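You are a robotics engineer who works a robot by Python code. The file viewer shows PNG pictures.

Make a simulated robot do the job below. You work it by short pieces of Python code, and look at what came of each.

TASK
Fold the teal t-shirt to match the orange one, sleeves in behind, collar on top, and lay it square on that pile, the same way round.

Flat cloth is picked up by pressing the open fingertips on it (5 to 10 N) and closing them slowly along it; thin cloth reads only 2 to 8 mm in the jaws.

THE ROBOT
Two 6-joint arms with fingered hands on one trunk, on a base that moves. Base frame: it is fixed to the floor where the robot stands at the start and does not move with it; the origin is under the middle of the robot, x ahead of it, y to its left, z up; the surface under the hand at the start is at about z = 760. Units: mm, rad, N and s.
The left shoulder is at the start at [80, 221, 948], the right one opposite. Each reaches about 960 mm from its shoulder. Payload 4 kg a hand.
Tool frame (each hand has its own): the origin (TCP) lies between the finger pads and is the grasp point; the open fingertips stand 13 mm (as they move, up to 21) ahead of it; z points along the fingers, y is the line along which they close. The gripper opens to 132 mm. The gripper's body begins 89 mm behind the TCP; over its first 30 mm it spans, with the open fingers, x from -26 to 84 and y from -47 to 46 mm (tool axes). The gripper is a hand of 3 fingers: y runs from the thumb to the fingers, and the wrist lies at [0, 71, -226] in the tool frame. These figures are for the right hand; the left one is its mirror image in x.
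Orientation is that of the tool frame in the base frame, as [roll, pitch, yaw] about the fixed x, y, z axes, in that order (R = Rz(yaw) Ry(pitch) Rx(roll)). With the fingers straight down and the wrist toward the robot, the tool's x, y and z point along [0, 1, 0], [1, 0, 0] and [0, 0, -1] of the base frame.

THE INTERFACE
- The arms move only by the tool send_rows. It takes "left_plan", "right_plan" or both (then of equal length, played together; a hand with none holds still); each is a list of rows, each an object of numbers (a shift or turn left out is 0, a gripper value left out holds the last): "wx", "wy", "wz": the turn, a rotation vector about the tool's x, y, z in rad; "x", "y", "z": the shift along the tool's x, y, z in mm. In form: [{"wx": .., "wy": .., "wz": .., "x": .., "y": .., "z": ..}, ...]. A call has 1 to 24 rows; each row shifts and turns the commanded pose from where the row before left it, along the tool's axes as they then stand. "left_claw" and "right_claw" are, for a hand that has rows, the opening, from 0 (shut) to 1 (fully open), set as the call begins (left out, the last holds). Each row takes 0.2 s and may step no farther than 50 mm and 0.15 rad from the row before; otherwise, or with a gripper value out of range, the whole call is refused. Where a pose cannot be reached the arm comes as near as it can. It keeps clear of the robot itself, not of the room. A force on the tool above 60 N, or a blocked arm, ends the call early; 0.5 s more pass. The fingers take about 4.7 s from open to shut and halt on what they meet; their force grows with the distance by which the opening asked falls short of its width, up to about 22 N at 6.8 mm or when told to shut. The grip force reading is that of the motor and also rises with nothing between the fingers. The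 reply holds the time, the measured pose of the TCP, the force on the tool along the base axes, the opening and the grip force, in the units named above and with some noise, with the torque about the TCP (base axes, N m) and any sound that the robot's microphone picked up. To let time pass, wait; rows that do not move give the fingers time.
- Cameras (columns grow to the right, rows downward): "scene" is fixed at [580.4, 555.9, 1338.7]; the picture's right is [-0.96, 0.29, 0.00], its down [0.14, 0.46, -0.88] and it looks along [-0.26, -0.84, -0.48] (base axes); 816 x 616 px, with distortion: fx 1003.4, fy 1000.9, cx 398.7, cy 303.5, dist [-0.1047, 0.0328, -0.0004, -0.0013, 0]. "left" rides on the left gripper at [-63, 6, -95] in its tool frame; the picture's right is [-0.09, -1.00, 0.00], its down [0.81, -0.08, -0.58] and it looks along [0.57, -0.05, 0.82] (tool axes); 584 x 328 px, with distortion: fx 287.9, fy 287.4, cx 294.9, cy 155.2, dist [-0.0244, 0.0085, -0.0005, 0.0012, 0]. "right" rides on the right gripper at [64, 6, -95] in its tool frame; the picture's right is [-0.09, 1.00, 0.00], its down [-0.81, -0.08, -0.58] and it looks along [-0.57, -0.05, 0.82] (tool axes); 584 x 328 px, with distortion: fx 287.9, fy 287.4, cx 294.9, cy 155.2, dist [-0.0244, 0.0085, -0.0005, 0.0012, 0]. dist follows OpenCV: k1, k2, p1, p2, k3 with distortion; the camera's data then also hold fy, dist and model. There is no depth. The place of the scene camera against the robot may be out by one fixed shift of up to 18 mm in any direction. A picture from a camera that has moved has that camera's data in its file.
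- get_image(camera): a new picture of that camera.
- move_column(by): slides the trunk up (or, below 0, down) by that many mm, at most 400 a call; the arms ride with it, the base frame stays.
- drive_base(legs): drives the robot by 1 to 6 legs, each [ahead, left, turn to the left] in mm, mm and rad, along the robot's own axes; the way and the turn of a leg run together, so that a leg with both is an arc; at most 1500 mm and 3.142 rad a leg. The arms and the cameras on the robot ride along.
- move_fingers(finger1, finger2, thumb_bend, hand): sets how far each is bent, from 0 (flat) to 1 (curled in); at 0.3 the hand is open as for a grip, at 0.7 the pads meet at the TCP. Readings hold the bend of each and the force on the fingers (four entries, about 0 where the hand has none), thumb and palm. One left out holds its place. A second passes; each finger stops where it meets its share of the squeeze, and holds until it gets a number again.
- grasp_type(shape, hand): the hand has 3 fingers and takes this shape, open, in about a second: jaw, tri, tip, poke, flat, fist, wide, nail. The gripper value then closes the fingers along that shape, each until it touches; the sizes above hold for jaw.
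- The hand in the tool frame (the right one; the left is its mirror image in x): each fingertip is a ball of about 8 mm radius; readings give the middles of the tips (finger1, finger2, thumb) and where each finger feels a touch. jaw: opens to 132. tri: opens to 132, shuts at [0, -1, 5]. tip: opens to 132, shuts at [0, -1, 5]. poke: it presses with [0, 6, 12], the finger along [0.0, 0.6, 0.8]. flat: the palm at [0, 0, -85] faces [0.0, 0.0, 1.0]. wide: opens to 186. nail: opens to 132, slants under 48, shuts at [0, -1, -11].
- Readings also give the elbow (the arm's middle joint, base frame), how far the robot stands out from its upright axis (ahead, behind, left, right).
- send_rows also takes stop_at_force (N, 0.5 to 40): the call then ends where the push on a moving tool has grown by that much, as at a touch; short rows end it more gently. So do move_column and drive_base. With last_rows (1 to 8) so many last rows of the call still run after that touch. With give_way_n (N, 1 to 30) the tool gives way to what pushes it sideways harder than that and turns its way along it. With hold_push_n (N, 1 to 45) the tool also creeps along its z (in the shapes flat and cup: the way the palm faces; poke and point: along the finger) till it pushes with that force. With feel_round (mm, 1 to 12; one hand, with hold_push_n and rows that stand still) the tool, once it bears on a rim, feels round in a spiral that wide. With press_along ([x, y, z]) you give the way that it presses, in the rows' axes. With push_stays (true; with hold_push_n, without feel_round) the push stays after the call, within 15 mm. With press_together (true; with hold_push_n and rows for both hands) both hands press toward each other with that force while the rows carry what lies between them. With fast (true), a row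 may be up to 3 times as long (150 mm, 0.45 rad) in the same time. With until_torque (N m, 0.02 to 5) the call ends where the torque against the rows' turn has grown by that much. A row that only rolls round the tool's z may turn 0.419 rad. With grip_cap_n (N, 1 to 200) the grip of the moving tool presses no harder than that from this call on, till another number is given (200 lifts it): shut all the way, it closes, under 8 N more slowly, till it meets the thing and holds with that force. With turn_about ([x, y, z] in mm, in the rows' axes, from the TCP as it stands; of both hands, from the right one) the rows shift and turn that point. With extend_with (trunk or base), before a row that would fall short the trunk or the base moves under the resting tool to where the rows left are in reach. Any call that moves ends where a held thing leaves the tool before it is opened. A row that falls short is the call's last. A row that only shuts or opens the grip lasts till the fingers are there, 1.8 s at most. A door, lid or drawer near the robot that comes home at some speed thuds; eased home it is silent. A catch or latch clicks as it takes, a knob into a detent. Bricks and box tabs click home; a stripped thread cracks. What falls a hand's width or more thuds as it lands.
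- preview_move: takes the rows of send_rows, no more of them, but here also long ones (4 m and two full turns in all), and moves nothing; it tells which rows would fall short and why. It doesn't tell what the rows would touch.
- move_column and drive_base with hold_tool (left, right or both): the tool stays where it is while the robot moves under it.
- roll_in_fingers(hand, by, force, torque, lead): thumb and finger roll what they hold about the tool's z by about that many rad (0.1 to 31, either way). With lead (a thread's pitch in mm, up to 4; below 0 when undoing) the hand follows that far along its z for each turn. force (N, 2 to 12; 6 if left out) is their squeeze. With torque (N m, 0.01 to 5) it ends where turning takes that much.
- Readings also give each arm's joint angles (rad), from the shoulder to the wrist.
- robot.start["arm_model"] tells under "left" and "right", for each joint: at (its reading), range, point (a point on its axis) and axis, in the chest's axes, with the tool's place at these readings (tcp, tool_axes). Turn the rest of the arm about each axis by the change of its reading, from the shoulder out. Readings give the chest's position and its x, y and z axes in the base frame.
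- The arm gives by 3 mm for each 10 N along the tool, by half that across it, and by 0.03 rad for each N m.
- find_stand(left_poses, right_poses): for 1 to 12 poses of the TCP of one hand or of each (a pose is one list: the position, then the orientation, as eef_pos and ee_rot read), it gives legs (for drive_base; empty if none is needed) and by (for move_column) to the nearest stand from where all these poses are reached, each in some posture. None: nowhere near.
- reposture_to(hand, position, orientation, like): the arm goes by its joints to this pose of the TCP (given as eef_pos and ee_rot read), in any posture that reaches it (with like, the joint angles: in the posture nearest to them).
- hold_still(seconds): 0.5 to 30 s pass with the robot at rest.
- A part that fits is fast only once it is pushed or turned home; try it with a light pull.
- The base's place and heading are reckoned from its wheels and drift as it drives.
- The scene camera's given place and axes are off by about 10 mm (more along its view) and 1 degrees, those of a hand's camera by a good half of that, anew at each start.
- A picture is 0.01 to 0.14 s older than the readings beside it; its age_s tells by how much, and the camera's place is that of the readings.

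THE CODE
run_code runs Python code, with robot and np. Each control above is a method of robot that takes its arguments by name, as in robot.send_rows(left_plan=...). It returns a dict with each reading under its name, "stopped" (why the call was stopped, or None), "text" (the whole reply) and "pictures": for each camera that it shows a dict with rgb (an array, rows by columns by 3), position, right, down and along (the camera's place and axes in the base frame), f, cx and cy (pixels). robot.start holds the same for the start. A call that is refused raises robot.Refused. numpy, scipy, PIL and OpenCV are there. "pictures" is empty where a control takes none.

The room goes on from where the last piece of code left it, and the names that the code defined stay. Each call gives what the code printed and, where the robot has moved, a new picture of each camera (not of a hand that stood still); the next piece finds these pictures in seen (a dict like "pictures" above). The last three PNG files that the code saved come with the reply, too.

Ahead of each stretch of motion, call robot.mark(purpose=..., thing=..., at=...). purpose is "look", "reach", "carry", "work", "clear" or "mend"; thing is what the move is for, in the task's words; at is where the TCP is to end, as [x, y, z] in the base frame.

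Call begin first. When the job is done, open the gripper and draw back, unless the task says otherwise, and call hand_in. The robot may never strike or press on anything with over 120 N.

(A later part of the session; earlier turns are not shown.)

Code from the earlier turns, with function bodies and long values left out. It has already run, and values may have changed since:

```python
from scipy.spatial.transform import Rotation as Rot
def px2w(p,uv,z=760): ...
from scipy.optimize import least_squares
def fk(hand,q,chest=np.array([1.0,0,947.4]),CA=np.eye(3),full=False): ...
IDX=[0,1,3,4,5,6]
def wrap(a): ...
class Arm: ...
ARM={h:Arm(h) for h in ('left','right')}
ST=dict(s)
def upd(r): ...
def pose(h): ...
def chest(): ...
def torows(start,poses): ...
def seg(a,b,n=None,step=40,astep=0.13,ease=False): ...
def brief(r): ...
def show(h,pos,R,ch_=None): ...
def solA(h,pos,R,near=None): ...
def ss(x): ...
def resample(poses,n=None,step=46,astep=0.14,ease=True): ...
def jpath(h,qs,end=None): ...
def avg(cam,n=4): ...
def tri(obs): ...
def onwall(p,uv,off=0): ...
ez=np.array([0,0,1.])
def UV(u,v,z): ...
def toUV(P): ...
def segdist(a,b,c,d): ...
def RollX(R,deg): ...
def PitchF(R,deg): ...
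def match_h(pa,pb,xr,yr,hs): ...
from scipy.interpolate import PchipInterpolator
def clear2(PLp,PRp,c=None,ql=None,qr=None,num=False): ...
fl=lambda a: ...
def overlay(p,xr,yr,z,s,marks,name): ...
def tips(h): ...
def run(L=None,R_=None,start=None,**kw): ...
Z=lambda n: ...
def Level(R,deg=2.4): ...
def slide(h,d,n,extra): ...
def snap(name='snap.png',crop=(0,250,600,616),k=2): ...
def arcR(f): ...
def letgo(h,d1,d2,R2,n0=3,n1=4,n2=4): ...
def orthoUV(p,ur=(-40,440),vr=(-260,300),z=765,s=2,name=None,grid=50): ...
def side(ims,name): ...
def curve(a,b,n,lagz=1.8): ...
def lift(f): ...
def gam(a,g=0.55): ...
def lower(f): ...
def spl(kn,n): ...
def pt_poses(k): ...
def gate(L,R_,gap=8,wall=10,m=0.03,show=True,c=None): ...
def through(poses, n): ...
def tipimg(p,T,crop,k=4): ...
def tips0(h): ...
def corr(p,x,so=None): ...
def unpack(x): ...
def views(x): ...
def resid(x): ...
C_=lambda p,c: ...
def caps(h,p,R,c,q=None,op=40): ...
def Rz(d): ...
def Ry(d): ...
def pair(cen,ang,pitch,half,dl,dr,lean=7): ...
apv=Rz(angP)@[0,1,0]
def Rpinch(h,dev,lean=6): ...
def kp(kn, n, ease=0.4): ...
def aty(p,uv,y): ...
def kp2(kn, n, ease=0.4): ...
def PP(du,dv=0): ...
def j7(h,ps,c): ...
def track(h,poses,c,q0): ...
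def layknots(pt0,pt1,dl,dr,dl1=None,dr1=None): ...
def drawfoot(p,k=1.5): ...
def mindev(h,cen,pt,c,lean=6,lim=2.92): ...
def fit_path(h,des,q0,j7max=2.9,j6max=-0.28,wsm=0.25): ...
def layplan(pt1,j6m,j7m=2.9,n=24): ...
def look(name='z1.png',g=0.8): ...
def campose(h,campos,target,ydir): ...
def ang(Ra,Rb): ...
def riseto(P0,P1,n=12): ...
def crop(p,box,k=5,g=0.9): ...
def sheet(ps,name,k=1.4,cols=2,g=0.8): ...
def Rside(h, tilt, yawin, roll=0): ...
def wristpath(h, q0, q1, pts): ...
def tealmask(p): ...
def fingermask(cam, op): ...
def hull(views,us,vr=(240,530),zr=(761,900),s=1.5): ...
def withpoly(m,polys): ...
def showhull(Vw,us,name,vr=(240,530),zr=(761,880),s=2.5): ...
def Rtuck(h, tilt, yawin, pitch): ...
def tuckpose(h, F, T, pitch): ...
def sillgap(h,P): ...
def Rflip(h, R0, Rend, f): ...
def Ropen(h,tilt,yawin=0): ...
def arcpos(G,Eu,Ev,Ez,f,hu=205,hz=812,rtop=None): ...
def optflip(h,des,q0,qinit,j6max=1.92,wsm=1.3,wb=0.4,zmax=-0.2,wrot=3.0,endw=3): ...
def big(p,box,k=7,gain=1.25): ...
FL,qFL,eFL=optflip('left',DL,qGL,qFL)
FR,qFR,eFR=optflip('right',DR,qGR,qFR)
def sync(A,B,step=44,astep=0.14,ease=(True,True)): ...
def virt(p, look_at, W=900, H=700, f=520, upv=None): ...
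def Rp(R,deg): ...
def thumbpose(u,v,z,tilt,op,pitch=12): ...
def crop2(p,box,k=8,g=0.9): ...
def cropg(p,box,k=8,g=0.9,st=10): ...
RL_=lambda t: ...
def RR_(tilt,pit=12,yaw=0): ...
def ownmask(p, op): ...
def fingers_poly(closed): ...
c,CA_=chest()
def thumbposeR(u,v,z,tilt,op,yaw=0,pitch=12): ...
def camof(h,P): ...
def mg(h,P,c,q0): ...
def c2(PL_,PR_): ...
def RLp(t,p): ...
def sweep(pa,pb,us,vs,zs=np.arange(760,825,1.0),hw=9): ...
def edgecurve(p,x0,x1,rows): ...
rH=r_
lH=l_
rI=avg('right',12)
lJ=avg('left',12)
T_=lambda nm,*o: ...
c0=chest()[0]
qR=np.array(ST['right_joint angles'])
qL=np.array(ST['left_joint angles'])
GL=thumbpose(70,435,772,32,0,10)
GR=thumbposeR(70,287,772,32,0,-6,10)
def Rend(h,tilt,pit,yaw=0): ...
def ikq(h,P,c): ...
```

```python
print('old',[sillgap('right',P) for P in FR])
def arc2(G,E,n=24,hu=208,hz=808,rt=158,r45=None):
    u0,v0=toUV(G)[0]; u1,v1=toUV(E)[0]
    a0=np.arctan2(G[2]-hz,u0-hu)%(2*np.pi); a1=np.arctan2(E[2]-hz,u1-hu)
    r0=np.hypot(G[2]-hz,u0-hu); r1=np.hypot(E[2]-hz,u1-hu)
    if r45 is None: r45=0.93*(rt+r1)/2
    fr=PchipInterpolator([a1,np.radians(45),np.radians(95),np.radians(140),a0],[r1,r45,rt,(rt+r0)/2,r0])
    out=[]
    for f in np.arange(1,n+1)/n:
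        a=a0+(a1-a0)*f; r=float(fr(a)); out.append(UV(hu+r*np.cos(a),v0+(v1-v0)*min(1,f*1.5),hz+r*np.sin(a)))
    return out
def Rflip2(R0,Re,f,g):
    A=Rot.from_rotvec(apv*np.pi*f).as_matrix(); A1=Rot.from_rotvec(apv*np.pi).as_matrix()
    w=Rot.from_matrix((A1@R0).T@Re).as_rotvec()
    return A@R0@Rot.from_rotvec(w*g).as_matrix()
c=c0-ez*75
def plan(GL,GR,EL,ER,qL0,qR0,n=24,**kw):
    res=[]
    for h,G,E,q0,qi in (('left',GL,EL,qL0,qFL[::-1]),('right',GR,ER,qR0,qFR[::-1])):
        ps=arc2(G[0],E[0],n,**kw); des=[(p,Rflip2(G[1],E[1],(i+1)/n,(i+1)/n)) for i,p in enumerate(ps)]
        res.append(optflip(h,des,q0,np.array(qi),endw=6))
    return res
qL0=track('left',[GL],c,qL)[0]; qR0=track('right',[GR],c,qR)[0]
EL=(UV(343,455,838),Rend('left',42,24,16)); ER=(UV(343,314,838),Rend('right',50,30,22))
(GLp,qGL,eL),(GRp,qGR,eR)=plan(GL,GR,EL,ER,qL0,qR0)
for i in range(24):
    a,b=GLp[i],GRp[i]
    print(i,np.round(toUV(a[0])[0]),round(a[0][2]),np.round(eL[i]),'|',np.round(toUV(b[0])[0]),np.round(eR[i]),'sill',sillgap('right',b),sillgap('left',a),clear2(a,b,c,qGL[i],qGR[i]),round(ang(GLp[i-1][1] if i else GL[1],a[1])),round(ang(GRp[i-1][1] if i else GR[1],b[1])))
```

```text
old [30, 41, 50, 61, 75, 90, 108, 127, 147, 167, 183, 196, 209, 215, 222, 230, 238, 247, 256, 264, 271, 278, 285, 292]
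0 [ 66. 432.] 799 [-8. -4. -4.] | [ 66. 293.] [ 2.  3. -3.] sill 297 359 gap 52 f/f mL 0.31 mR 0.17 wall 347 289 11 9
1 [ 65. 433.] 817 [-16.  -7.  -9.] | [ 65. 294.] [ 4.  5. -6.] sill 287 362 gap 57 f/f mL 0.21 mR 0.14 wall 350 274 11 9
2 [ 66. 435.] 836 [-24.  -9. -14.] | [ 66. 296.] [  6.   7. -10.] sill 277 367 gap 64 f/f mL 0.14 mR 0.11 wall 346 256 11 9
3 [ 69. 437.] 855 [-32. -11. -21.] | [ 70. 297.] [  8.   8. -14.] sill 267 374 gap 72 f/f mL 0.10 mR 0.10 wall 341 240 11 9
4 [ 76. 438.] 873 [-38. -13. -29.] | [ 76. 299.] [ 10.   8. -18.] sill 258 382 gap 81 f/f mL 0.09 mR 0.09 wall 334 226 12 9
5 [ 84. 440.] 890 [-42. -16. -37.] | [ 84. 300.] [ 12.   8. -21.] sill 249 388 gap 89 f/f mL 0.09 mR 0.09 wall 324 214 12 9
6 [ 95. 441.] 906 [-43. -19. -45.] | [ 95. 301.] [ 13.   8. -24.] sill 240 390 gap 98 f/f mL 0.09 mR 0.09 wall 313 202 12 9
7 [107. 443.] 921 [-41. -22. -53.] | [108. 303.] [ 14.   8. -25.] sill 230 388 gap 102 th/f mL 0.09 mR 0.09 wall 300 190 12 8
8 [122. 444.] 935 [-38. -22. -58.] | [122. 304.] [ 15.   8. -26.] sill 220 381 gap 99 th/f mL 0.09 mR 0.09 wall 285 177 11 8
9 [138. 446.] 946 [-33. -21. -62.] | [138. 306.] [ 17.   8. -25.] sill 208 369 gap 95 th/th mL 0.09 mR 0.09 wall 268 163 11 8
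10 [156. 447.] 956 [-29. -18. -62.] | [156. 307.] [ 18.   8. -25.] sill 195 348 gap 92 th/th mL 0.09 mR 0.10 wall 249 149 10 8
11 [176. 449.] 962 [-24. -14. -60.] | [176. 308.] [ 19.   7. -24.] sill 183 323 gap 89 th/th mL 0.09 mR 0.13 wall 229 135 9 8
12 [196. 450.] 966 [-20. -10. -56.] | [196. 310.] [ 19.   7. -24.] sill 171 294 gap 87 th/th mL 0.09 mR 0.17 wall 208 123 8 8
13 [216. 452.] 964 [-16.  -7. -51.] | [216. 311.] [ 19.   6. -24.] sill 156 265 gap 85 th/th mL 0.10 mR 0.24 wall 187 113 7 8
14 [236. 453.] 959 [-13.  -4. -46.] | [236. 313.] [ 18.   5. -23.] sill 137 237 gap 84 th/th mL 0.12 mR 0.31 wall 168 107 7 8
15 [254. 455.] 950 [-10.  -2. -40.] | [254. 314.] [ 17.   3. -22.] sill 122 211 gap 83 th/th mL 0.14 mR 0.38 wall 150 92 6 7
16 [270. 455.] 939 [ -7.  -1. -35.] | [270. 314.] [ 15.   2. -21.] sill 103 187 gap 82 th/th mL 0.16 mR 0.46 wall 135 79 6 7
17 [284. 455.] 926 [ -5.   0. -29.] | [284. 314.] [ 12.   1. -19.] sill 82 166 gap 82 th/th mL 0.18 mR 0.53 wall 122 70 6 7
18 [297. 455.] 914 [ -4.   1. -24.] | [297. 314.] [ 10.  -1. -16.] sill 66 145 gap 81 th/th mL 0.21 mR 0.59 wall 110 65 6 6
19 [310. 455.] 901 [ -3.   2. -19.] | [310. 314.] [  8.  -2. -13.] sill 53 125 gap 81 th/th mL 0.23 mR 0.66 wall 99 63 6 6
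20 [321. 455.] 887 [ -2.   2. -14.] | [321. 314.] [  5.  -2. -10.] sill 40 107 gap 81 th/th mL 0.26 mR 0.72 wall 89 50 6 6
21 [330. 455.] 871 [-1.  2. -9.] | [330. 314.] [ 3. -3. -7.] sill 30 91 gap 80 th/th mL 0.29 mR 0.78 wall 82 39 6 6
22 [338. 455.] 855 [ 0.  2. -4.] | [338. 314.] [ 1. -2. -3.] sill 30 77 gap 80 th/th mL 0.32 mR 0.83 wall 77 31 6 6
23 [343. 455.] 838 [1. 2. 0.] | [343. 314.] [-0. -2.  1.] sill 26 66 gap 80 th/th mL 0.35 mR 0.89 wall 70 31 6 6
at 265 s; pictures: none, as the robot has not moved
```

```python
from scipy.sparse import lil_matrix
def optflip2(h,des,q0,qinit,j6max=1.93,wsm=1.3,wb=0.25,wrot=3.0,endw=6,we=2.5):
    rg=ARM[h].rg[IDX]; lo=rg[:,0]+0.08; hi=rg[:,1]-0.08; lo[4]=-j6max; hi[4]=-0.3; lo[2]=0.45
    n=len(des); x0=np.array(q0)[IDX]; R00=fk(h,np.array(q0),c,CA_)[1]
    zm=[np.interp(p[2],[790,840,900],[-0.45,-0.25,0.1]) for p,_ in des]
    def f(X):
        X=X.reshape(n,6); res=[]; Rp_=R00; dr=[]
        for i,(x,(p,Rd)) in enumerate(zip(X,des)):
            qq=np.zeros(7); qq[IDX]=x; pp,RR=fk(h,qq,c,CA_)
            e=Rd.T@RR[:,0]; w=Rot.from_matrix(Rd.T@RR).as_rotvec()
            k=endw if i==n-1 else we
            res.append(np.r_[(pp-p)*0.2,k*e[2],k*0.8*e[1],(k if i==n-1 else wb)*w[0],3*max(0,RR[2,2]-zm[i])])
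            dr.append(wrot*Rot.from_matrix(Rp_.T@RR).as_rotvec()); Rp_=RR
        Xa=np.vstack([x0,X]); d=np.diff(Xa,axis=0)
        return np.r_[np.ravel(res),np.ravel(dr),wsm*d.ravel(),2*wsm*np.diff(d,axis=0).ravel()]
    X0=np.clip(qinit[:,IDX],lo+1e-3,hi-1e-3)
    m=len(f(X0.ravel())); S=lil_matrix((m,n*6),dtype=int)
    for i in range(n):
        S[7*i:7*i+7,6*i:6*i+6]=1
        S[7*n+3*i:7*n+3*i+3,max(0,6*i-6):6*i+6]=1
        for j in range(6):
            for k in (i-1,i):
                if k>=0: S[10*n+6*i+j,6*k+j]=1
            if i<n-1:
                for k in (i-1,i,i+1):
                    if k>=0: S[16*n+6*i+j,6*k+j]=1
    X=least_squares(f,X0.ravel(),bounds=(np.tile(lo,n),np.tile(hi,n)),jac_sparsity=S,max_nfev=120,x_scale=0.1).x.reshape(n,6)
    qs=np.zeros((n,7)); qs[:,IDX]=X
    out=[(np.array(p),fk(h,q,c,CA_)[1]) for q,(p,_) in zip(qs,des)]
    errs=np.degrees([Rot.from_matrix(Rd.T@R).as_rotvec() for (_,R),(_,Rd) in zip(out,des)])
    tw=np.degrees([np.arcsin(np.clip((Rd.T@R[:,0])[[2,1]],-1,1)) for (_,R),(_,Rd) in zip(out,des)])
    return out,qs,np.c_[tw,errs[:,0]]
def plan2(GL,GR,EL,ER,qL0,qR0,qiL,qiR,n=24,we=2.5,**kw):
    res=[]
    for h,G,E,q0,qi in (('left',GL,EL,qL0,qiL),('right',GR,ER,qR0,qiR)):
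        ps=arc2(G[0],E[0],n,**kw); des=[(p,Rflip2(G[1],E[1],((i+1)/n)**1.15,(i+1)/n)) for i,p in enumerate(ps)]
        res.append(optflip2(h,des,q0,np.array(qi),we=we))
    return res
def show(A,B,qa,qb,eL,eR,G0,G1):
    for i in range(len(A)):
        a,b=A[i],B[i]
        print(i,np.round(toUV(a[0])[0]),round(a[0][2]),np.round(eL[i]),np.round(a[1][:,2],1),'|',np.round(eR[i]),np.round(b[1][:,2],1),'sill',sillgap('right',b),clear2(a,b,c,qa[i],qb[i]),round(ang(A[i-1][1] if i else G0[1],a[1])),round(ang(B[i-1][1] if i else G1[1],b[1])))
c=c0-ez*60
qL0=track('left',[GL],c,qL)[0]; qR0=track('right',[GR],c,qR)[0]
import time; t0=time.time()
(GLp2,qGL2,eL2),(GRp2,qGR2,eR2)=plan2(GL,GR,EL,ER,qL0,qR0,qGL,qGR)
print(time.time()-t0)
show(GLp2,GRp2,qGL2,qGR2,eL2,eR2,GL,GR)
print(np.round(qGL2[::3],2))
```

```text
22.885129690170288
0 [ 66. 432.] 799 [-1. -3. -7.] [ 0.1 -0.7 -0.7] | [-1.  2. -2.] [ 0.2  0.6 -0.8] sill 298 gap 52 f/f mL 0.32 mR 0.23 wall 337 287 12 8
1 [ 65. 433.] 817 [ -4.  -3. -14.] [ 0.  -0.8 -0.6] | [-0.  2. -5.] [ 0.1  0.7 -0.7] sill 287 gap 59 f/f mL 0.20 mR 0.20 wall 337 273 12 8
2 [ 66. 435.] 836 [ -9.  -4. -23.] [ 0.1 -0.9 -0.4] | [ 0.  2. -8.] [ 0.   0.8 -0.6] sill 273 gap 66 f/f mL 0.11 mR 0.17 wall 340 253 13 9
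3 [ 69. 437.] 855 [-17.  -5. -31.] [ 0.2 -1.  -0.2] | [  1.   2. -11.] [-0.   0.8 -0.5] sill 255 gap 75 f/f mL 0.08 mR 0.14 wall 346 230 14 9
4 [ 76. 438.] 873 [-24.  -8. -41.] [ 0.3 -0.9 -0. ] | [  1.   2. -14.] [-0.   0.9 -0.4] sill 238 gap 85 f/f mL 0.08 mR 0.11 wall 339 208 15 9
5 [ 84. 440.] 890 [-27. -13. -52.] [ 0.5 -0.9  0.1] | [  1.   2. -18.] [-0.   1.  -0.3] sill 224 gap 95 f/f mL 0.08 mR 0.09 wall 329 188 17 9
6 [ 95. 441.] 906 [-24. -18. -62.] [ 0.6 -0.8  0.2] | [  2.   2. -20.] [-0.   1.  -0.2] sill 212 gap 94 th/f mL 0.08 mR 0.08 wall 317 170 17 9
7 [107. 443.] 921 [-19. -20. -69.] [ 0.7 -0.7  0.3] | [  2.   1. -23.] [-0.   1.  -0.1] sill 203 gap 91 th/f mL 0.08 mR 0.08 wall 303 157 15 9
8 [122. 444.] 935 [-14. -19. -72.] [ 0.7 -0.6  0.3] | [  2.   1. -24.] [0. 1. 0.] sill 196 gap 90 th/f mL 0.08 mR 0.08 wall 287 145 12 9
9 [138. 446.] 946 [-10. -16. -71.] [ 0.8 -0.6  0.3] | [  2.   1. -24.] [0.1 1.  0.1] sill 188 gap 91 th/f mL 0.08 mR 0.08 wall 269 134 10 8
10 [156. 447.] 956 [ -7. -13. -68.] [ 0.8 -0.6  0.2] | [  3.   1. -24.] [0.1 1.  0.1] sill 178 gap 90 th/th mL 0.08 mR 0.08 wall 249 123 8 8
11 [176. 449.] 962 [ -5. -10. -63.] [ 0.8 -0.6  0.2] | [  3.   2. -22.] [0.2 1.  0.1] sill 167 gap 89 th/th mL 0.08 mR 0.10 wall 229 113 6 8
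12 [196. 450.] 966 [ -4.  -7. -58.] [ 0.8 -0.6  0.2] | [  4.   2. -22.] [0.3 1.  0.2] sill 158 gap 88 th/th mL 0.10 mR 0.13 wall 208 106 5 8
13 [216. 452.] 964 [ -2.  -4. -52.] [ 0.8 -0.6  0.1] | [  4.   2. -21.] [0.3 0.9 0.2] sill 150 gap 87 th/th mL 0.12 mR 0.19 wall 187 102 5 8
14 [236. 453.] 959 [ -1.  -2. -46.] [ 0.8 -0.6  0.1] | [  4.   1. -21.] [0.4 0.9 0.2] sill 140 gap 86 th/th mL 0.14 mR 0.25 wall 168 102 6 8
15 [254. 455.] 950 [ -1.  -1. -41.] [ 0.8 -0.6  0. ] | [  3.   1. -20.] [0.5 0.9 0.1] sill 128 gap 85 th/th mL 0.16 mR 0.32 wall 150 91 6 8
16 [270. 455.] 939 [ -0.  -1. -35.] [ 0.8 -0.7 -0.1] | [  2.   0. -18.] [0.5 0.8 0.1] sill 113 gap 84 th/th mL 0.18 mR 0.38 wall 134 79 6 8
17 [284. 455.] 926 [ -0.  -0. -29.] [ 0.7 -0.7 -0.1] | [  2.   0. -16.] [0.6 0.8 0.1] sill 95 gap 83 th/th mL 0.20 mR 0.45 wall 121 69 7 8
18 [297. 455.] 914 [ -0.  -0. -24.] [ 0.7 -0.7 -0.2] | [  1.  -0. -14.] [ 0.6  0.8 -0. ] sill 79 gap 83 th/th mL 0.22 mR 0.52 wall 109 64 7 7
19 [310. 455.] 901 [ -0.   0. -18.] [ 0.7 -0.7 -0.3] | [  1.  -0. -11.] [ 0.6  0.8 -0.1] sill 63 gap 83 th/th mL 0.24 mR 0.58 wall 98 63 7 7
20 [321. 455.] 887 [  0.   0. -13.] [ 0.6 -0.7 -0.4] | [ 1. -1. -8.] [ 0.7  0.7 -0.1] sill 48 gap 82 th/th mL 0.26 mR 0.65 wall 89 58 7 7
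21 [330. 455.] 871 [ 0.  1. -8.] [ 0.6 -0.7 -0.5] | [ 0. -1. -5.] [ 0.6  0.7 -0.2] sill 36 gap 82 th/th mL 0.29 mR 0.72 wall 82 44 7 7
22 [338. 455.] 855 [ 1.  1. -4.] [ 0.5 -0.7 -0.5] | [-0. -1. -2.] [ 0.6  0.7 -0.3] sill 34 gap 81 th/th mL 0.32 mR 0.79 wall 77 35 7 7
23 [343. 455.] 838 [2. 2. 0.] [ 0.5 -0.7 -0.6] | [-1. -2.  1.] [ 0.6  0.7 -0.4] sill 28 gap 80 th/th mL 0.36 mR 0.85 wall 71 32 7 7
[[ 0.27 -0.18  0.    1.91  0.07 -1.69 -1.8 ]
 [ 0.57 -0.08  0.    1.69  0.61 -1.93 -1.78]
 [ 0.69 -0.17  0.    1.6   1.16 -1.93 -1.2 ]
 [ 0.61 -0.16  0.    1.59  1.54 -1.93 -0.52]
 [ 0.52 -0.02  0.    1.5   1.7  -1.91 -0.12]
 [ 0.45  0.13  0.    1.34  1.73 -1.85  0.15]
 [ 0.41  0.26  0.    1.16  1.69 -1.79  0.43]
 [ 0.37  0.42  0.    0.93  1.61 -1.72  0.69]]
at 265 s; pictures: none, as the robot has not moved
```

```python
SL=thumbpose(69,453,772.5,40,45,8); SR=thumbposeR(69,269,772.5,40,45,-6,8)
robot.mark(purpose='reach',thing='teal t-shirt: shoulders',at=[float(x) for x in SR[0]])
print([ (np.round(toUV(t)[0]),round(t[2]-45)) for h in ('left','right') for t in tips(h)])
_=brief(robot.move_column(by=-45))
PRn=pose('right'); PLn=pose('left'); c=chest()[0]; print(c)
qR=np.array(ST['right_joint angles']); qL=np.array(ST['left_joint angles'])
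lK=avg('left',8); rK=avg('right',8)
ML=thumbpose(73,480,781,34,49,6)
A=through([PLn,ML,SL],5)+[SL]; B=seg(PRn,SR,n=5,ease=True)+[SR]
for a,b in zip(A,B): print(np.round(toUV(a[0])[0]),round(a[0][2]),np.round(toUV(b[0])[0]),round(b[0][2]),c2(a,b)[:50])
pv=robot.preview_move(left_plan=torows(PLn,A),right_plan=torows(PRn,B))['text']; print(pv[:100])
assert pv.startswith('every row')
_=run(A,B,left_claw=45/132,right_claw=45/132,stop_at_force=None) if False else run(A,B,left_claw=45/132,right_claw=45/132)
print([ (np.round(toUV(t)[0]),round(t[2])) for h in ('left','right') for t in tips(h)])
lL,rL=look('z1.png')
```

```text
[(array([ 66., 457.]), 826), (array([ 90., 459.]), 828), (array([ 78., 522.]), 799), (array([ 45., 312.]), 824), (array([ 69., 314.]), 824), (array([ 59., 258.]), 779)]
t 265.8 stopped None
left pos [421.3, 344.4, 817.2] rot [2.706, -0.051, -0.053] F [-3.4, 0.7, -4.1] open 53.1 grip 0.1 q [0.215, -0.131, 0.0, 1.934, -0.241, -1.679, -1.874]
right pos [383.8, 138.6, 805.6] rot [2.442, 0.005, 3.083] F [0.2, -0.4, 1.7] open 53.6 grip 0.1 q [-0.567, -0.106, 0.0, 1.831, -0.002, -1.717, -0.942]
['stops so far: 1']
[   9.6   83.9 1386.5]
[ 75. 475.] 811 [ 60. 284.] 804 gap 102 f/f mL 0.35 mR 0.31 wall 322 277 | mL 0.35
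[ 73. 461.] 806 [ 63. 285.] 802 gap 87 f/f mL 0.37 mR 0.33 wall 326 281 | mL 0.37 
[ 72. 450.] 802 [ 66. 287.] 800 gap 74 f/f mL 0.39 mR 0.35 wall 330 286 | mL 0.39 
[ 70. 440.] 798 [ 69. 289.] 798 gap 64 f/f mL 0.41 mR 0.37 wall 333 289 | mL 0.41 
[ 68. 432.] 796 [ 70. 290.] 796 gap 56 f/f mL 0.43 mR 0.39 wall 337 292 | mL 0.43 
[ 68. 432.] 796 [ 70. 290.] 796 gap 56 f/f mL 0.43 mR 0.39 wall 337 292 | mL 0.43 
every row is in reach
left fingertips at the last pose, as now bent (base frame): [[394.0, 258.0, 81
t 267.4 stopped None
left pos [407.5, 286.3, 796.8] rot [2.437, -0.103, -0.004] F [-2.2, 0.7, -4.0] open 43.7 grip 0.0 q [0.241, -0.202, 0.0, 1.89, 0.031, -1.588, -1.815]
right pos [396.7, 144.3, 795.6] rot [2.444, 0.102, 2.859] F [0.3, -0.5, 1.5] open 45.1 grip 0.0 q [-0.653, -0.143, 0.0, 1.834, -0.084, -1.63, -0.639]
["left joints allow a turn about the tool's z of: [1.047, -0.698]", "right joints allow a turn about the tool's z of: [3.84, -1.92]", 'stops so far: 1']
[(array([ 58., 405.]), 810), (array([ 81., 407.]), 813), (array([ 70., 453.]), 773), (array([ 62., 318.]), 810), (array([ 87., 315.]), 814), (array([ 69., 268.]), 772)]
at 267 s; pictures: scene, right, left, z1.png
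```

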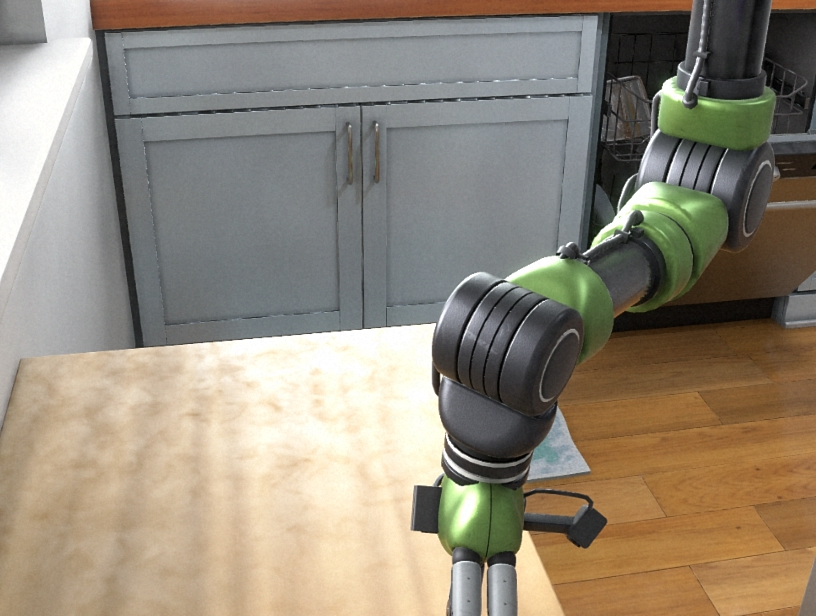

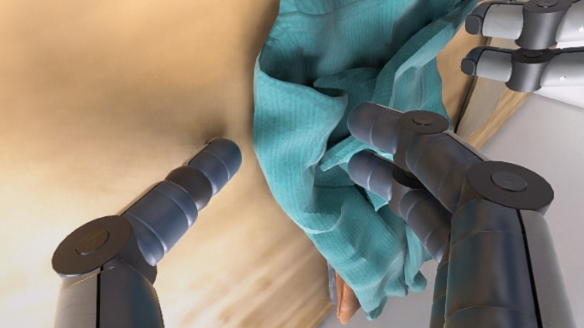

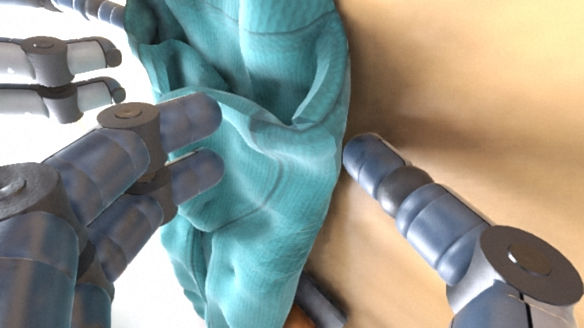

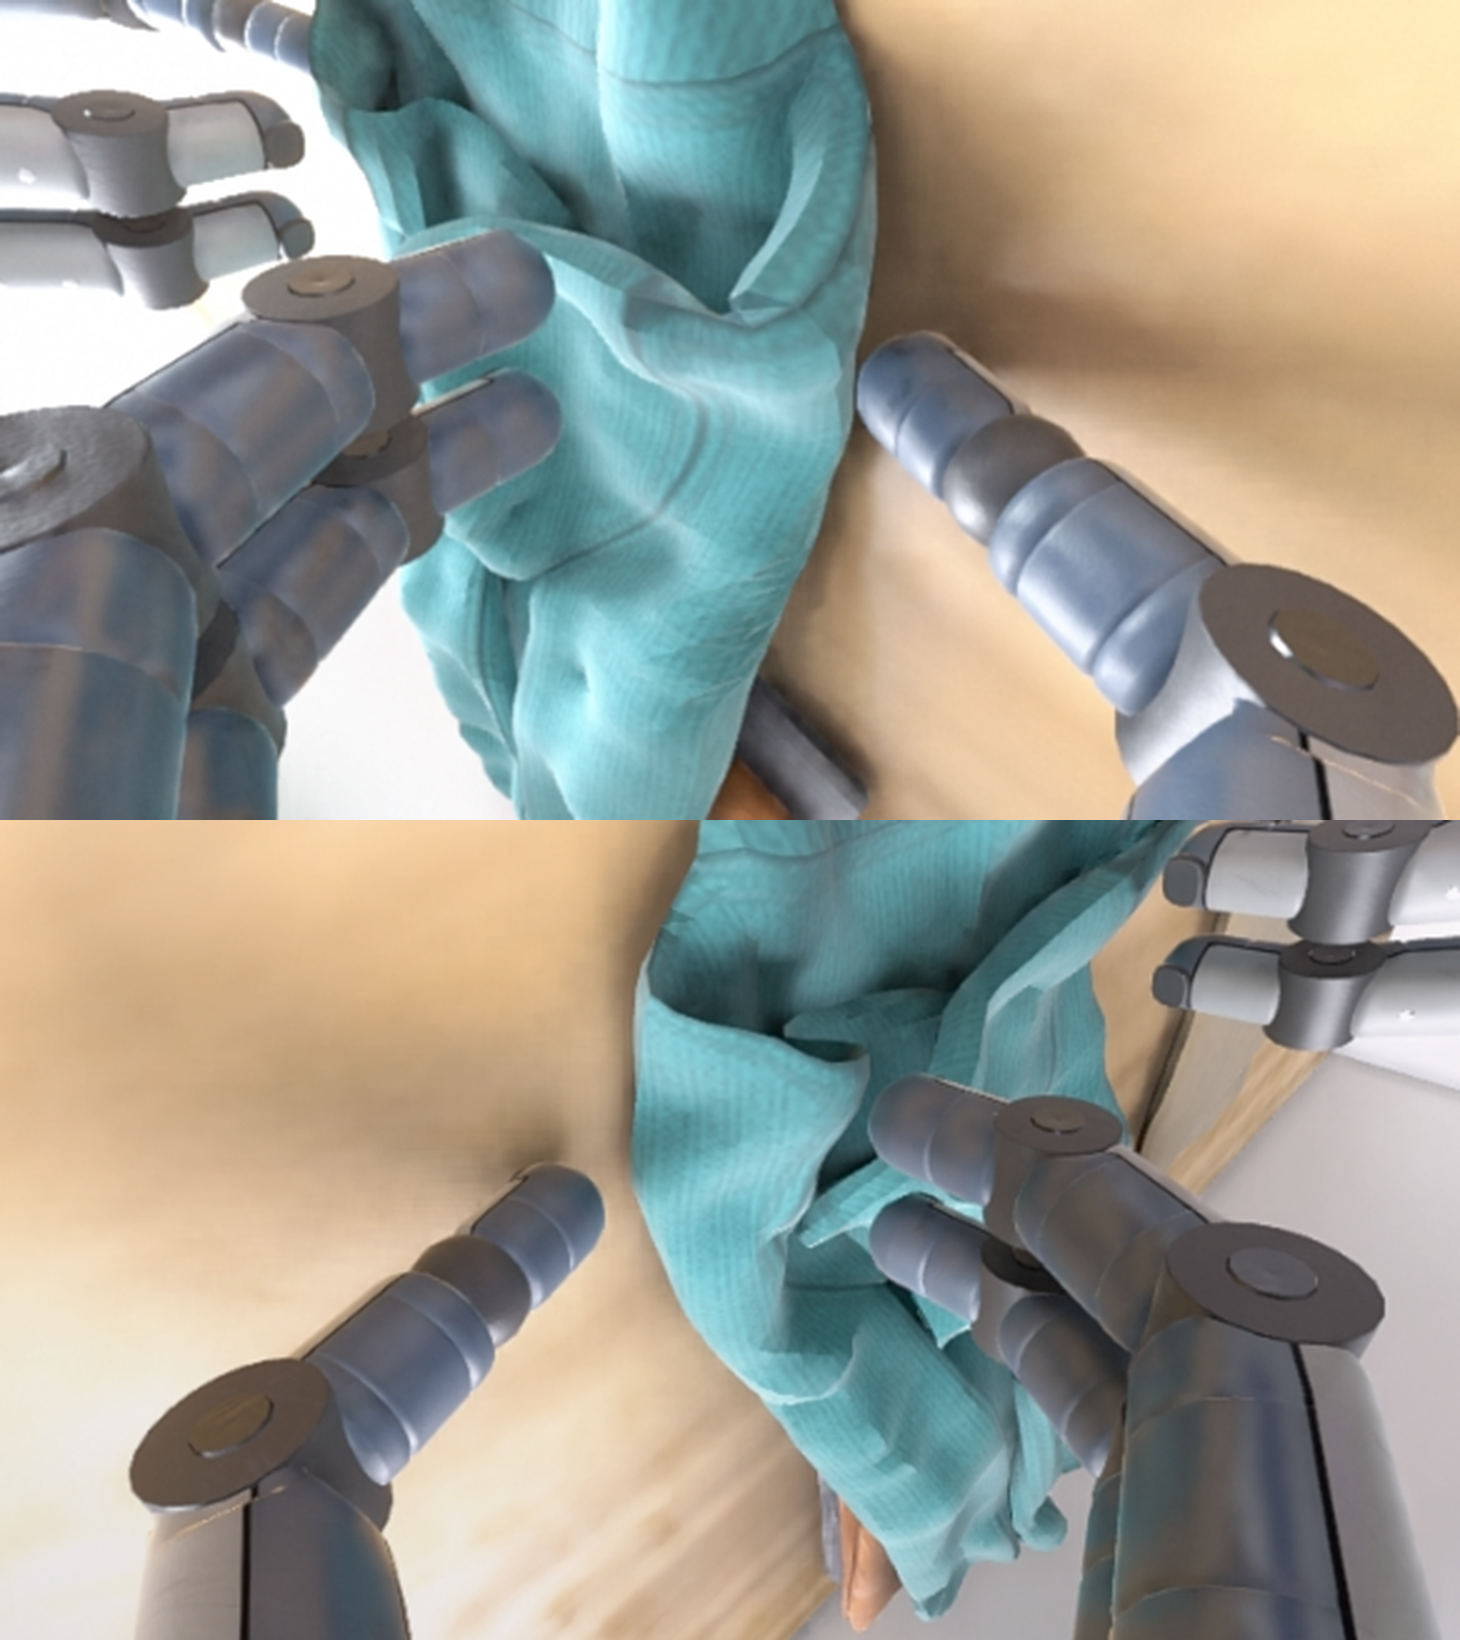

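```python
PRn=pose('right'); PLn=pose('left'); c=chest()[0]
qR=np.array(ST['right_joint angles']); qL=np.array(ST['left_joint angles'])
ops=[39,34,28,22,17,11,6,0,0,0,0,0]
tl=[36,32,28,26,25,25,26,28,28,28,28,28]
vR=[273,276,279,282,284,286,288,289,289,289,289,289]
vL=[451,449,446,443,440,437,435,434,434,434,434,434]
A=[thumbpose(70,v,771.5,t,op,6) for v,t,op in zip(vL,tl,ops)]
B=[thumbposeR(67,v,771,t,op,-5,6) for v,t,op in zip(vR,tl,ops)]
for a,b in list(zip(A,B))[::2]: print(np.round(toUV(a[0])[0]),round(a[0][2]),np.round(toUV(b[0])[0]),round(b[0][2]),c2(a,b)[:50])
pv=robot.preview_move(left_plan=torows(PLn,A),right_plan=torows(PRn,B))['text']; print(pv[:100])
assert pv.startswith('every row')
_=run(A,B,left_claw=0.0,right_claw=0.0)
print(ST['left_fingertips'],ST['right_fingertips'])
lM,rM=look('z1.png')
```

```text
[ 69. 431.] 792 [ 68. 293.] 791 gap 49 f/f mL 0.41 mR 0.31 wall 331 288 | mL 0.41 
[ 69. 428.] 786 [ 68. 297.] 786 gap 38 f/f mL 0.43 mR 0.19 wall 331 287 | mL 0.43 
[ 69. 427.] 783 [ 68. 297.] 783 gap 34 f/f mL 0.43 mR 0.15 wall 331 287 | mL 0.43 
[ 69. 427.] 781 [ 67. 296.] 781 gap 36 f/f mL 0.44 mR 0.17 wall 331 288 | mL 0.44 
[ 69. 429.] 780 [ 67. 294.] 779 gap 41 f/f mL 0.45 mR 0.21 wall 331 289 | mL 0.45 
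[ 69. 429.] 780 [ 67. 294.] 779 gap 41 f/f mL 0.45 mR 0.21 wall 331 289 | mL 0.45 
every row is in reach
left fingertips at the last pose, as now bent (base frame): [[394.0, 255.0, 78
t 270.3 stopped None
left pos [408.0, 283.6, 779.7] rot [2.654, -0.097, -0.038] F [-3.3, 0.0, -4.0] open 0.0 grip 22.2 q [0.073, -0.22, 0.0, 1.899, -0.197, -1.557, -1.682]
right pos [392.9, 149.0, 779.8] rot [2.647, 0.091, 2.915] F [1.0, 0.1, 1.1] open 0.0 grip 22.0 q [-0.733, -0.038, 0.0, 1.723, -0.195, -1.798, -0.63]
["left joints allow a turn about the tool's z of: [1.047, -0.698]", "right joints allow a turn about the tool's z of: [3.665, -2.094]", 'stops so far: 1']
[[-11.7, 6.7, 6.1], [12.0, 5.7, 7.9], [-0.3, -11.3, 5.2]] [[12.0, 6.9, 6.3], [-12.3, 7.1, 5.6], [-0.6, -8.3, 4.7]]
at 270 s; pictures: scene, right, left, z1.png
```

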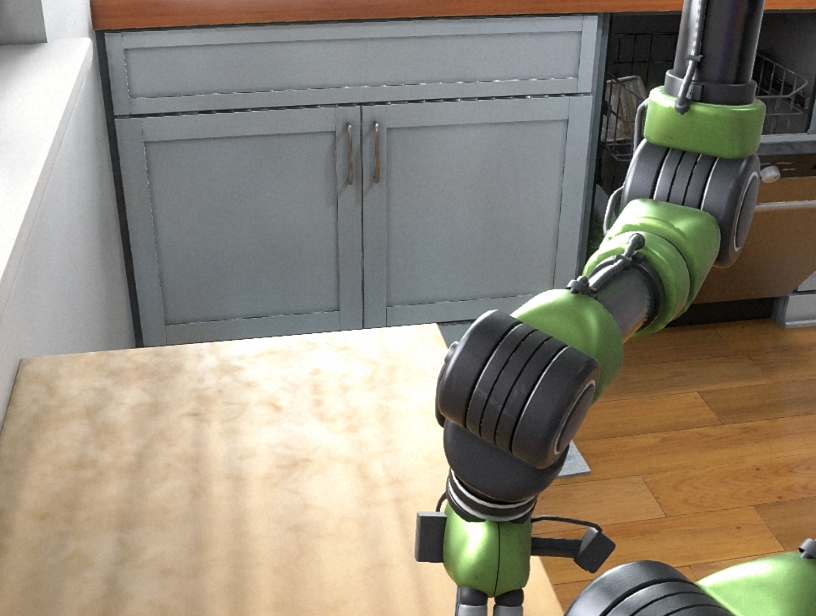

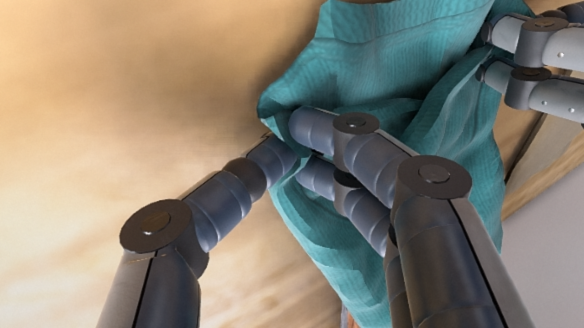

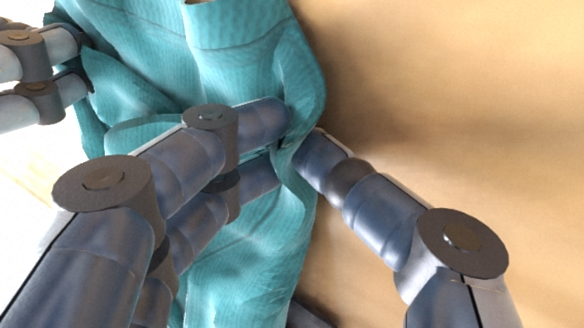

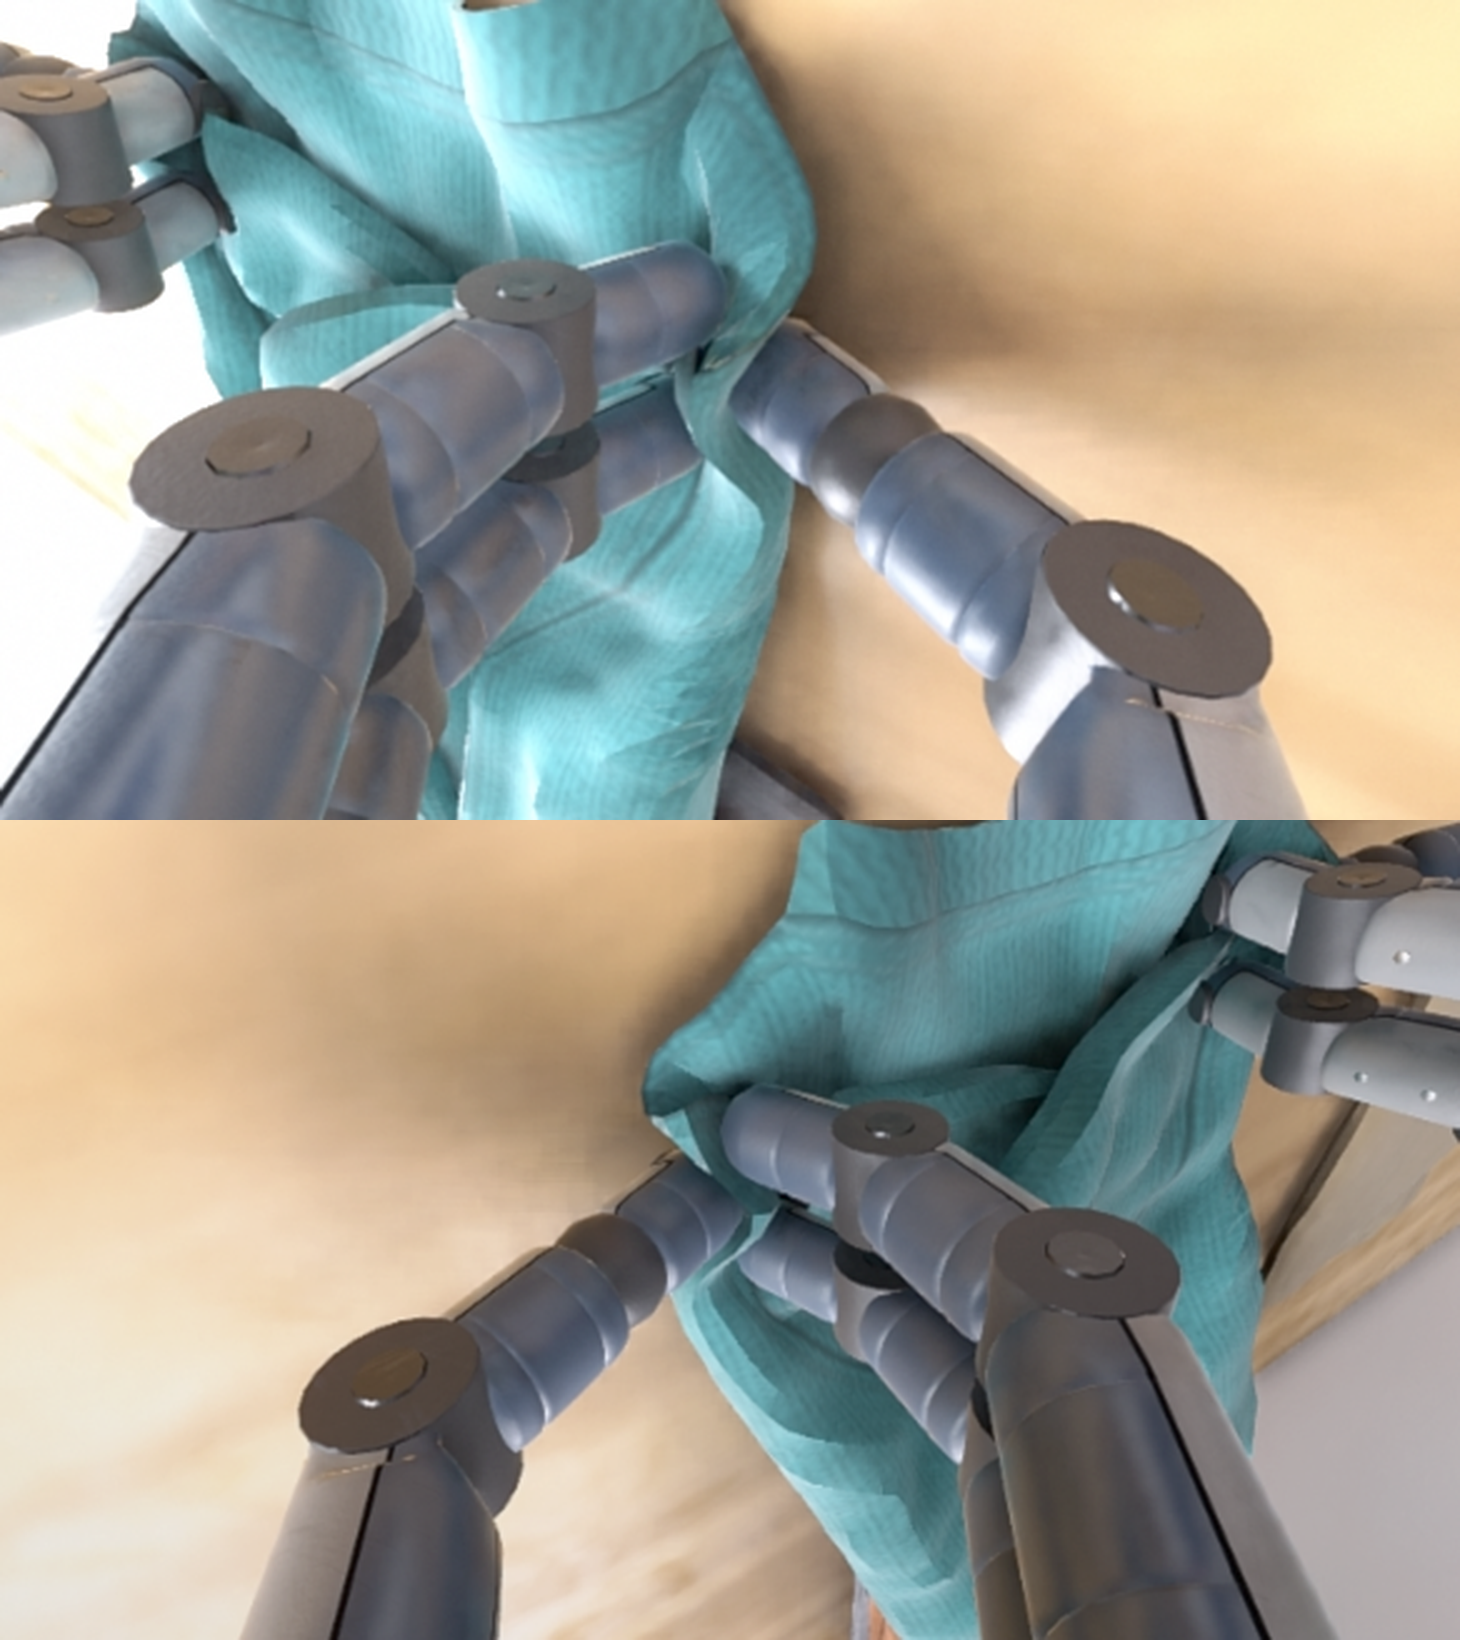

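```python
T_('flap tip',(lH,(275,165)),(lJ,(212,321)))
T_('hem left',(lH,(371,141)),(lJ,(255,327)))
PRn=pose('right'); PLn=pose('left'); c=chest()[0]
qR=np.array(ST['right_joint angles']); qL=np.array(ST['left_joint angles'])
EL=(UV(344,460,839),Rend('left',40,24,19)); ER=(UV(343,309,839),Rend('right',50,30,22))
print(ikq('left',EL,c),ikq('right',ER,c),sillgap('right',ER))
(GLp3,qGL3,eL3),(GRp3,qGR3,eR3)=plan2(PLn,PRn,EL,ER,qL,qR,qGL2,qGR2)
show(GLp3,GRp3,qGL3,qGR3,eL3,eR3,PLn,PRn)
```

```text
flap tip (array([401.1, 399.9]), np.float64(834.6), [(np.float64(4.4), np.float64(6.9)), (np.float64(-0.2), np.float64(-4.6))])
hem left (array([379.9, 456.5]), np.float64(823.8), [(np.float64(2.4), np.float64(4.5)), (np.float64(0.0), np.float64(-3.1))])
[ 0.35  0.51  0.    0.72  1.53 -1.59  0.84] [-0.17  0.34  0.    0.83  2.   -1.15  0.53] 25
0 [ 66. 432.] 798 [-1. -3. -7.] [-0.  -0.6 -0.8] | [-1.  2. -3.] [ 0.1  0.6 -0.8] sill 293 gap 47 f/f mL 0.31 mR 0.19 wall 329 277 13 9
1 [ 64. 433.] 816 [ -4.  -4. -16.] [-0.  -0.8 -0.6] | [-0.  2. -6.] [ 0.   0.7 -0.8] sill 278 gap 55 f/f mL 0.19 mR 0.17 wall 325 259 13 9
2 [ 66. 435.] 835 [-10.  -5. -25.] [ 0.  -0.9 -0.4] | [ 0.  3. -9.] [-0.   0.8 -0.7] sill 260 gap 64 f/f mL 0.11 mR 0.15 wall 331 237 14 9
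3 [ 69. 437.] 854 [-17.  -7. -34.] [ 0.1 -1.  -0.2] | [  1.   2. -13.] [-0.1  0.8 -0.5] sill 243 gap 74 f/f mL 0.08 mR 0.12 wall 345 215 15 9
4 [ 75. 439.] 872 [-25. -11. -45.] [ 0.3 -0.9 -0. ] | [  1.   2. -16.] [-0.1  0.9 -0.4] sill 228 gap 86 f/f mL 0.08 mR 0.10 wall 338 193 17 10
5 [ 84. 441.] 889 [-27. -17. -57.] [ 0.5 -0.9  0.1] | [  1.   2. -20.] [-0.1  1.  -0.3] sill 215 gap 97 f/f mL 0.08 mR 0.08 wall 328 175 18 10
6 [ 94. 443.] 905 [-23. -22. -68.] [ 0.6 -0.7  0.2] | [  2.   2. -23.] [-0.1  1.  -0.1] sill 206 gap 95 th/f mL 0.08 mR 0.08 wall 317 160 18 10
7 [107. 445.] 921 [-18. -23. -75.] [ 0.7 -0.6  0.3] | [  3.   1. -26.] [-0.  1. -0.] sill 199 gap 93 th/f mL 0.08 mR 0.08 wall 303 150 15 9
8 [121. 447.] 934 [-12. -21. -78.] [ 0.8 -0.6  0.3] | [  3.   1. -27.] [0.  1.  0.1] sill 194 gap 93 th/f mL 0.08 mR 0.08 wall 287 141 12 9
9 [137. 449.] 946 [ -8. -17. -76.] [ 0.8 -0.6  0.2] | [  3.   2. -27.] [0.1 1.  0.1] sill 188 gap 95 th/f mL 0.08 mR 0.08 wall 270 132 10 8
10 [155. 451.] 955 [ -6. -14. -72.] [ 0.8 -0.6  0.2] | [  4.   2. -26.] [0.1 1.  0.1] sill 179 gap 96 th/th mL 0.08 mR 0.08 wall 250 122 7 8
11 [175. 452.] 962 [ -4. -10. -67.] [ 0.8 -0.6  0.2] | [  5.   2. -25.] [0.2 1.  0.2] sill 169 gap 96 th/th mL 0.09 mR 0.09 wall 230 113 6 8
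12 [195. 454.] 965 [ -3.  -7. -61.] [ 0.8 -0.6  0.2] | [  5.   2. -24.] [0.3 1.  0.2] sill 160 gap 95 th/th mL 0.11 mR 0.13 wall 210 108 5 8
13 [215. 456.] 965 [ -2.  -4. -55.] [ 0.8 -0.6  0.1] | [  5.   2. -23.] [0.3 0.9 0.2] sill 154 gap 95 th/th mL 0.14 mR 0.18 wall 189 106 5 8
14 [235. 458.] 959 [ -1.  -2. -49.] [ 0.8 -0.6  0.1] | [  5.   2. -23.] [0.4 0.9 0.2] sill 142 gap 95 th/th mL 0.16 mR 0.24 wall 170 106 5 8
15 [253. 460.] 951 [ -1.  -1. -43.] [ 0.8 -0.6  0. ] | [  4.   1. -22.] [0.5 0.9 0.1] sill 130 gap 95 th/th mL 0.19 mR 0.31 wall 152 92 6 8
16 [269. 460.] 940 [ -0.  -1. -37.] [ 0.8 -0.6 -0.1] | [  3.   1. -20.] [0.5 0.8 0.1] sill 114 gap 94 th/th mL 0.21 mR 0.37 wall 136 79 6 8
17 [284. 460.] 927 [ -0.  -0. -31.] [ 0.8 -0.6 -0.1] | [  2.   0. -18.] [0.6 0.8 0.1] sill 96 gap 93 th/th mL 0.24 mR 0.44 wall 123 68 6 7
18 [297. 460.] 915 [ -0.  -0. -25.] [ 0.7 -0.6 -0.2] | [  1.  -0. -15.] [0.6 0.8 0. ] sill 80 gap 93 th/th mL 0.26 mR 0.50 wall 111 63 7 7
19 [310. 460.] 902 [ -0.   0. -19.] [ 0.7 -0.7 -0.3] | [  1.  -0. -12.] [ 0.7  0.8 -0.1] sill 64 gap 93 th/th mL 0.29 mR 0.56 wall 100 62 7 7
20 [321. 460.] 888 [ -0.   0. -14.] [ 0.7 -0.7 -0.4] | [ 1. -1. -8.] [ 0.7  0.7 -0.1] sill 49 gap 92 th/th mL 0.31 mR 0.63 wall 90 59 7 7
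21 [331. 460.] 872 [ 0.  1. -9.] [ 0.6 -0.7 -0.5] | [ 0. -1. -5.] [ 0.7  0.7 -0.2] sill 37 gap 92 th/th mL 0.34 mR 0.69 wall 83 45 7 7
22 [338. 460.] 856 [ 1.  1. -4.] [ 0.5 -0.6 -0.5] | [-0. -1. -2.] [ 0.6  0.7 -0.3] sill 34 gap 91 th/th mL 0.38 mR 0.76 wall 77 35 7 7
23 [344. 460.] 839 [2. 1. 0.] [ 0.5 -0.6 -0.6] | [-1. -2.  1.] [ 0.6  0.7 -0.4] sill 27 gap 90 th/th mL 0.42 mR 0.76 wall 74 32 7 7
at 270 s; pictures: none, as the robot has not moved
```

```python
k=12
A,B=sync([PLn]+GLp3[:k],[PRn]+GRp3[:k])
print(len(A))
pv=robot.preview_move(left_plan=torows(PLn,A),right_plan=torows(PRn,B))['text']; print(pv[:200])
assert pv.startswith('every row') and len(A)<=24
robot.mark(purpose='work',thing='teal t-shirt: fold the collar half over onto the pile',at=[float(x) for x in ER[0]])
_=run(A,B)
print(ST['left_fingertips'],ST['right_fingertips'])
lN,rN=look('z1.png')
side([virt(lN,UV(200,385,880),W=800,H=900,f=420),virt(rN,UV(200,385,880),W=800,H=900,f=420)],'v.png')
```

```text
21
every row is in reach
left fingertips at the last pose, as now bent (base frame): [[522.0, 301.0, 974.0], [526.0, 296.0, 951.0], [513.0, 286.0, 963.0]]
right fingertips at the last pose, as now bent (
t 275.3 stopped None
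left pos [514.9, 297.1, 961.5] rot [-0.192, 1.368, -0.823] F [-5.2, -6.6, 2.1] open 0.0 grip 22.3 q [0.552, -0.077, 0.0, 1.48, 1.7, -1.915, -0.218]
right pos [501.8, 150.1, 962.0] rot [1.034, -1.248, -2.822] F [0.1, -1.0, 1.3] open 0.0 grip 22.1 q [-0.117, 0.175, 0.0, 1.276, 1.473, -1.915, -0.466]
["left joints allow a turn about the tool's z of: [2.269, -2.967]", "right joints allow a turn about the tool's z of: [3.491, -2.443]", 'stops so far: 1']
[[-12.1, 5.8, 6.2], [12.0, 5.7, 7.9], [0.4, -6.6, 2.6]] [[12.4, 5.8, 5.5], [-12.3, 7.1, 5.6], [0.4, -6.3, 3.6]]
at 276 s; pictures: scene, right, left, z1.png, v.png
```

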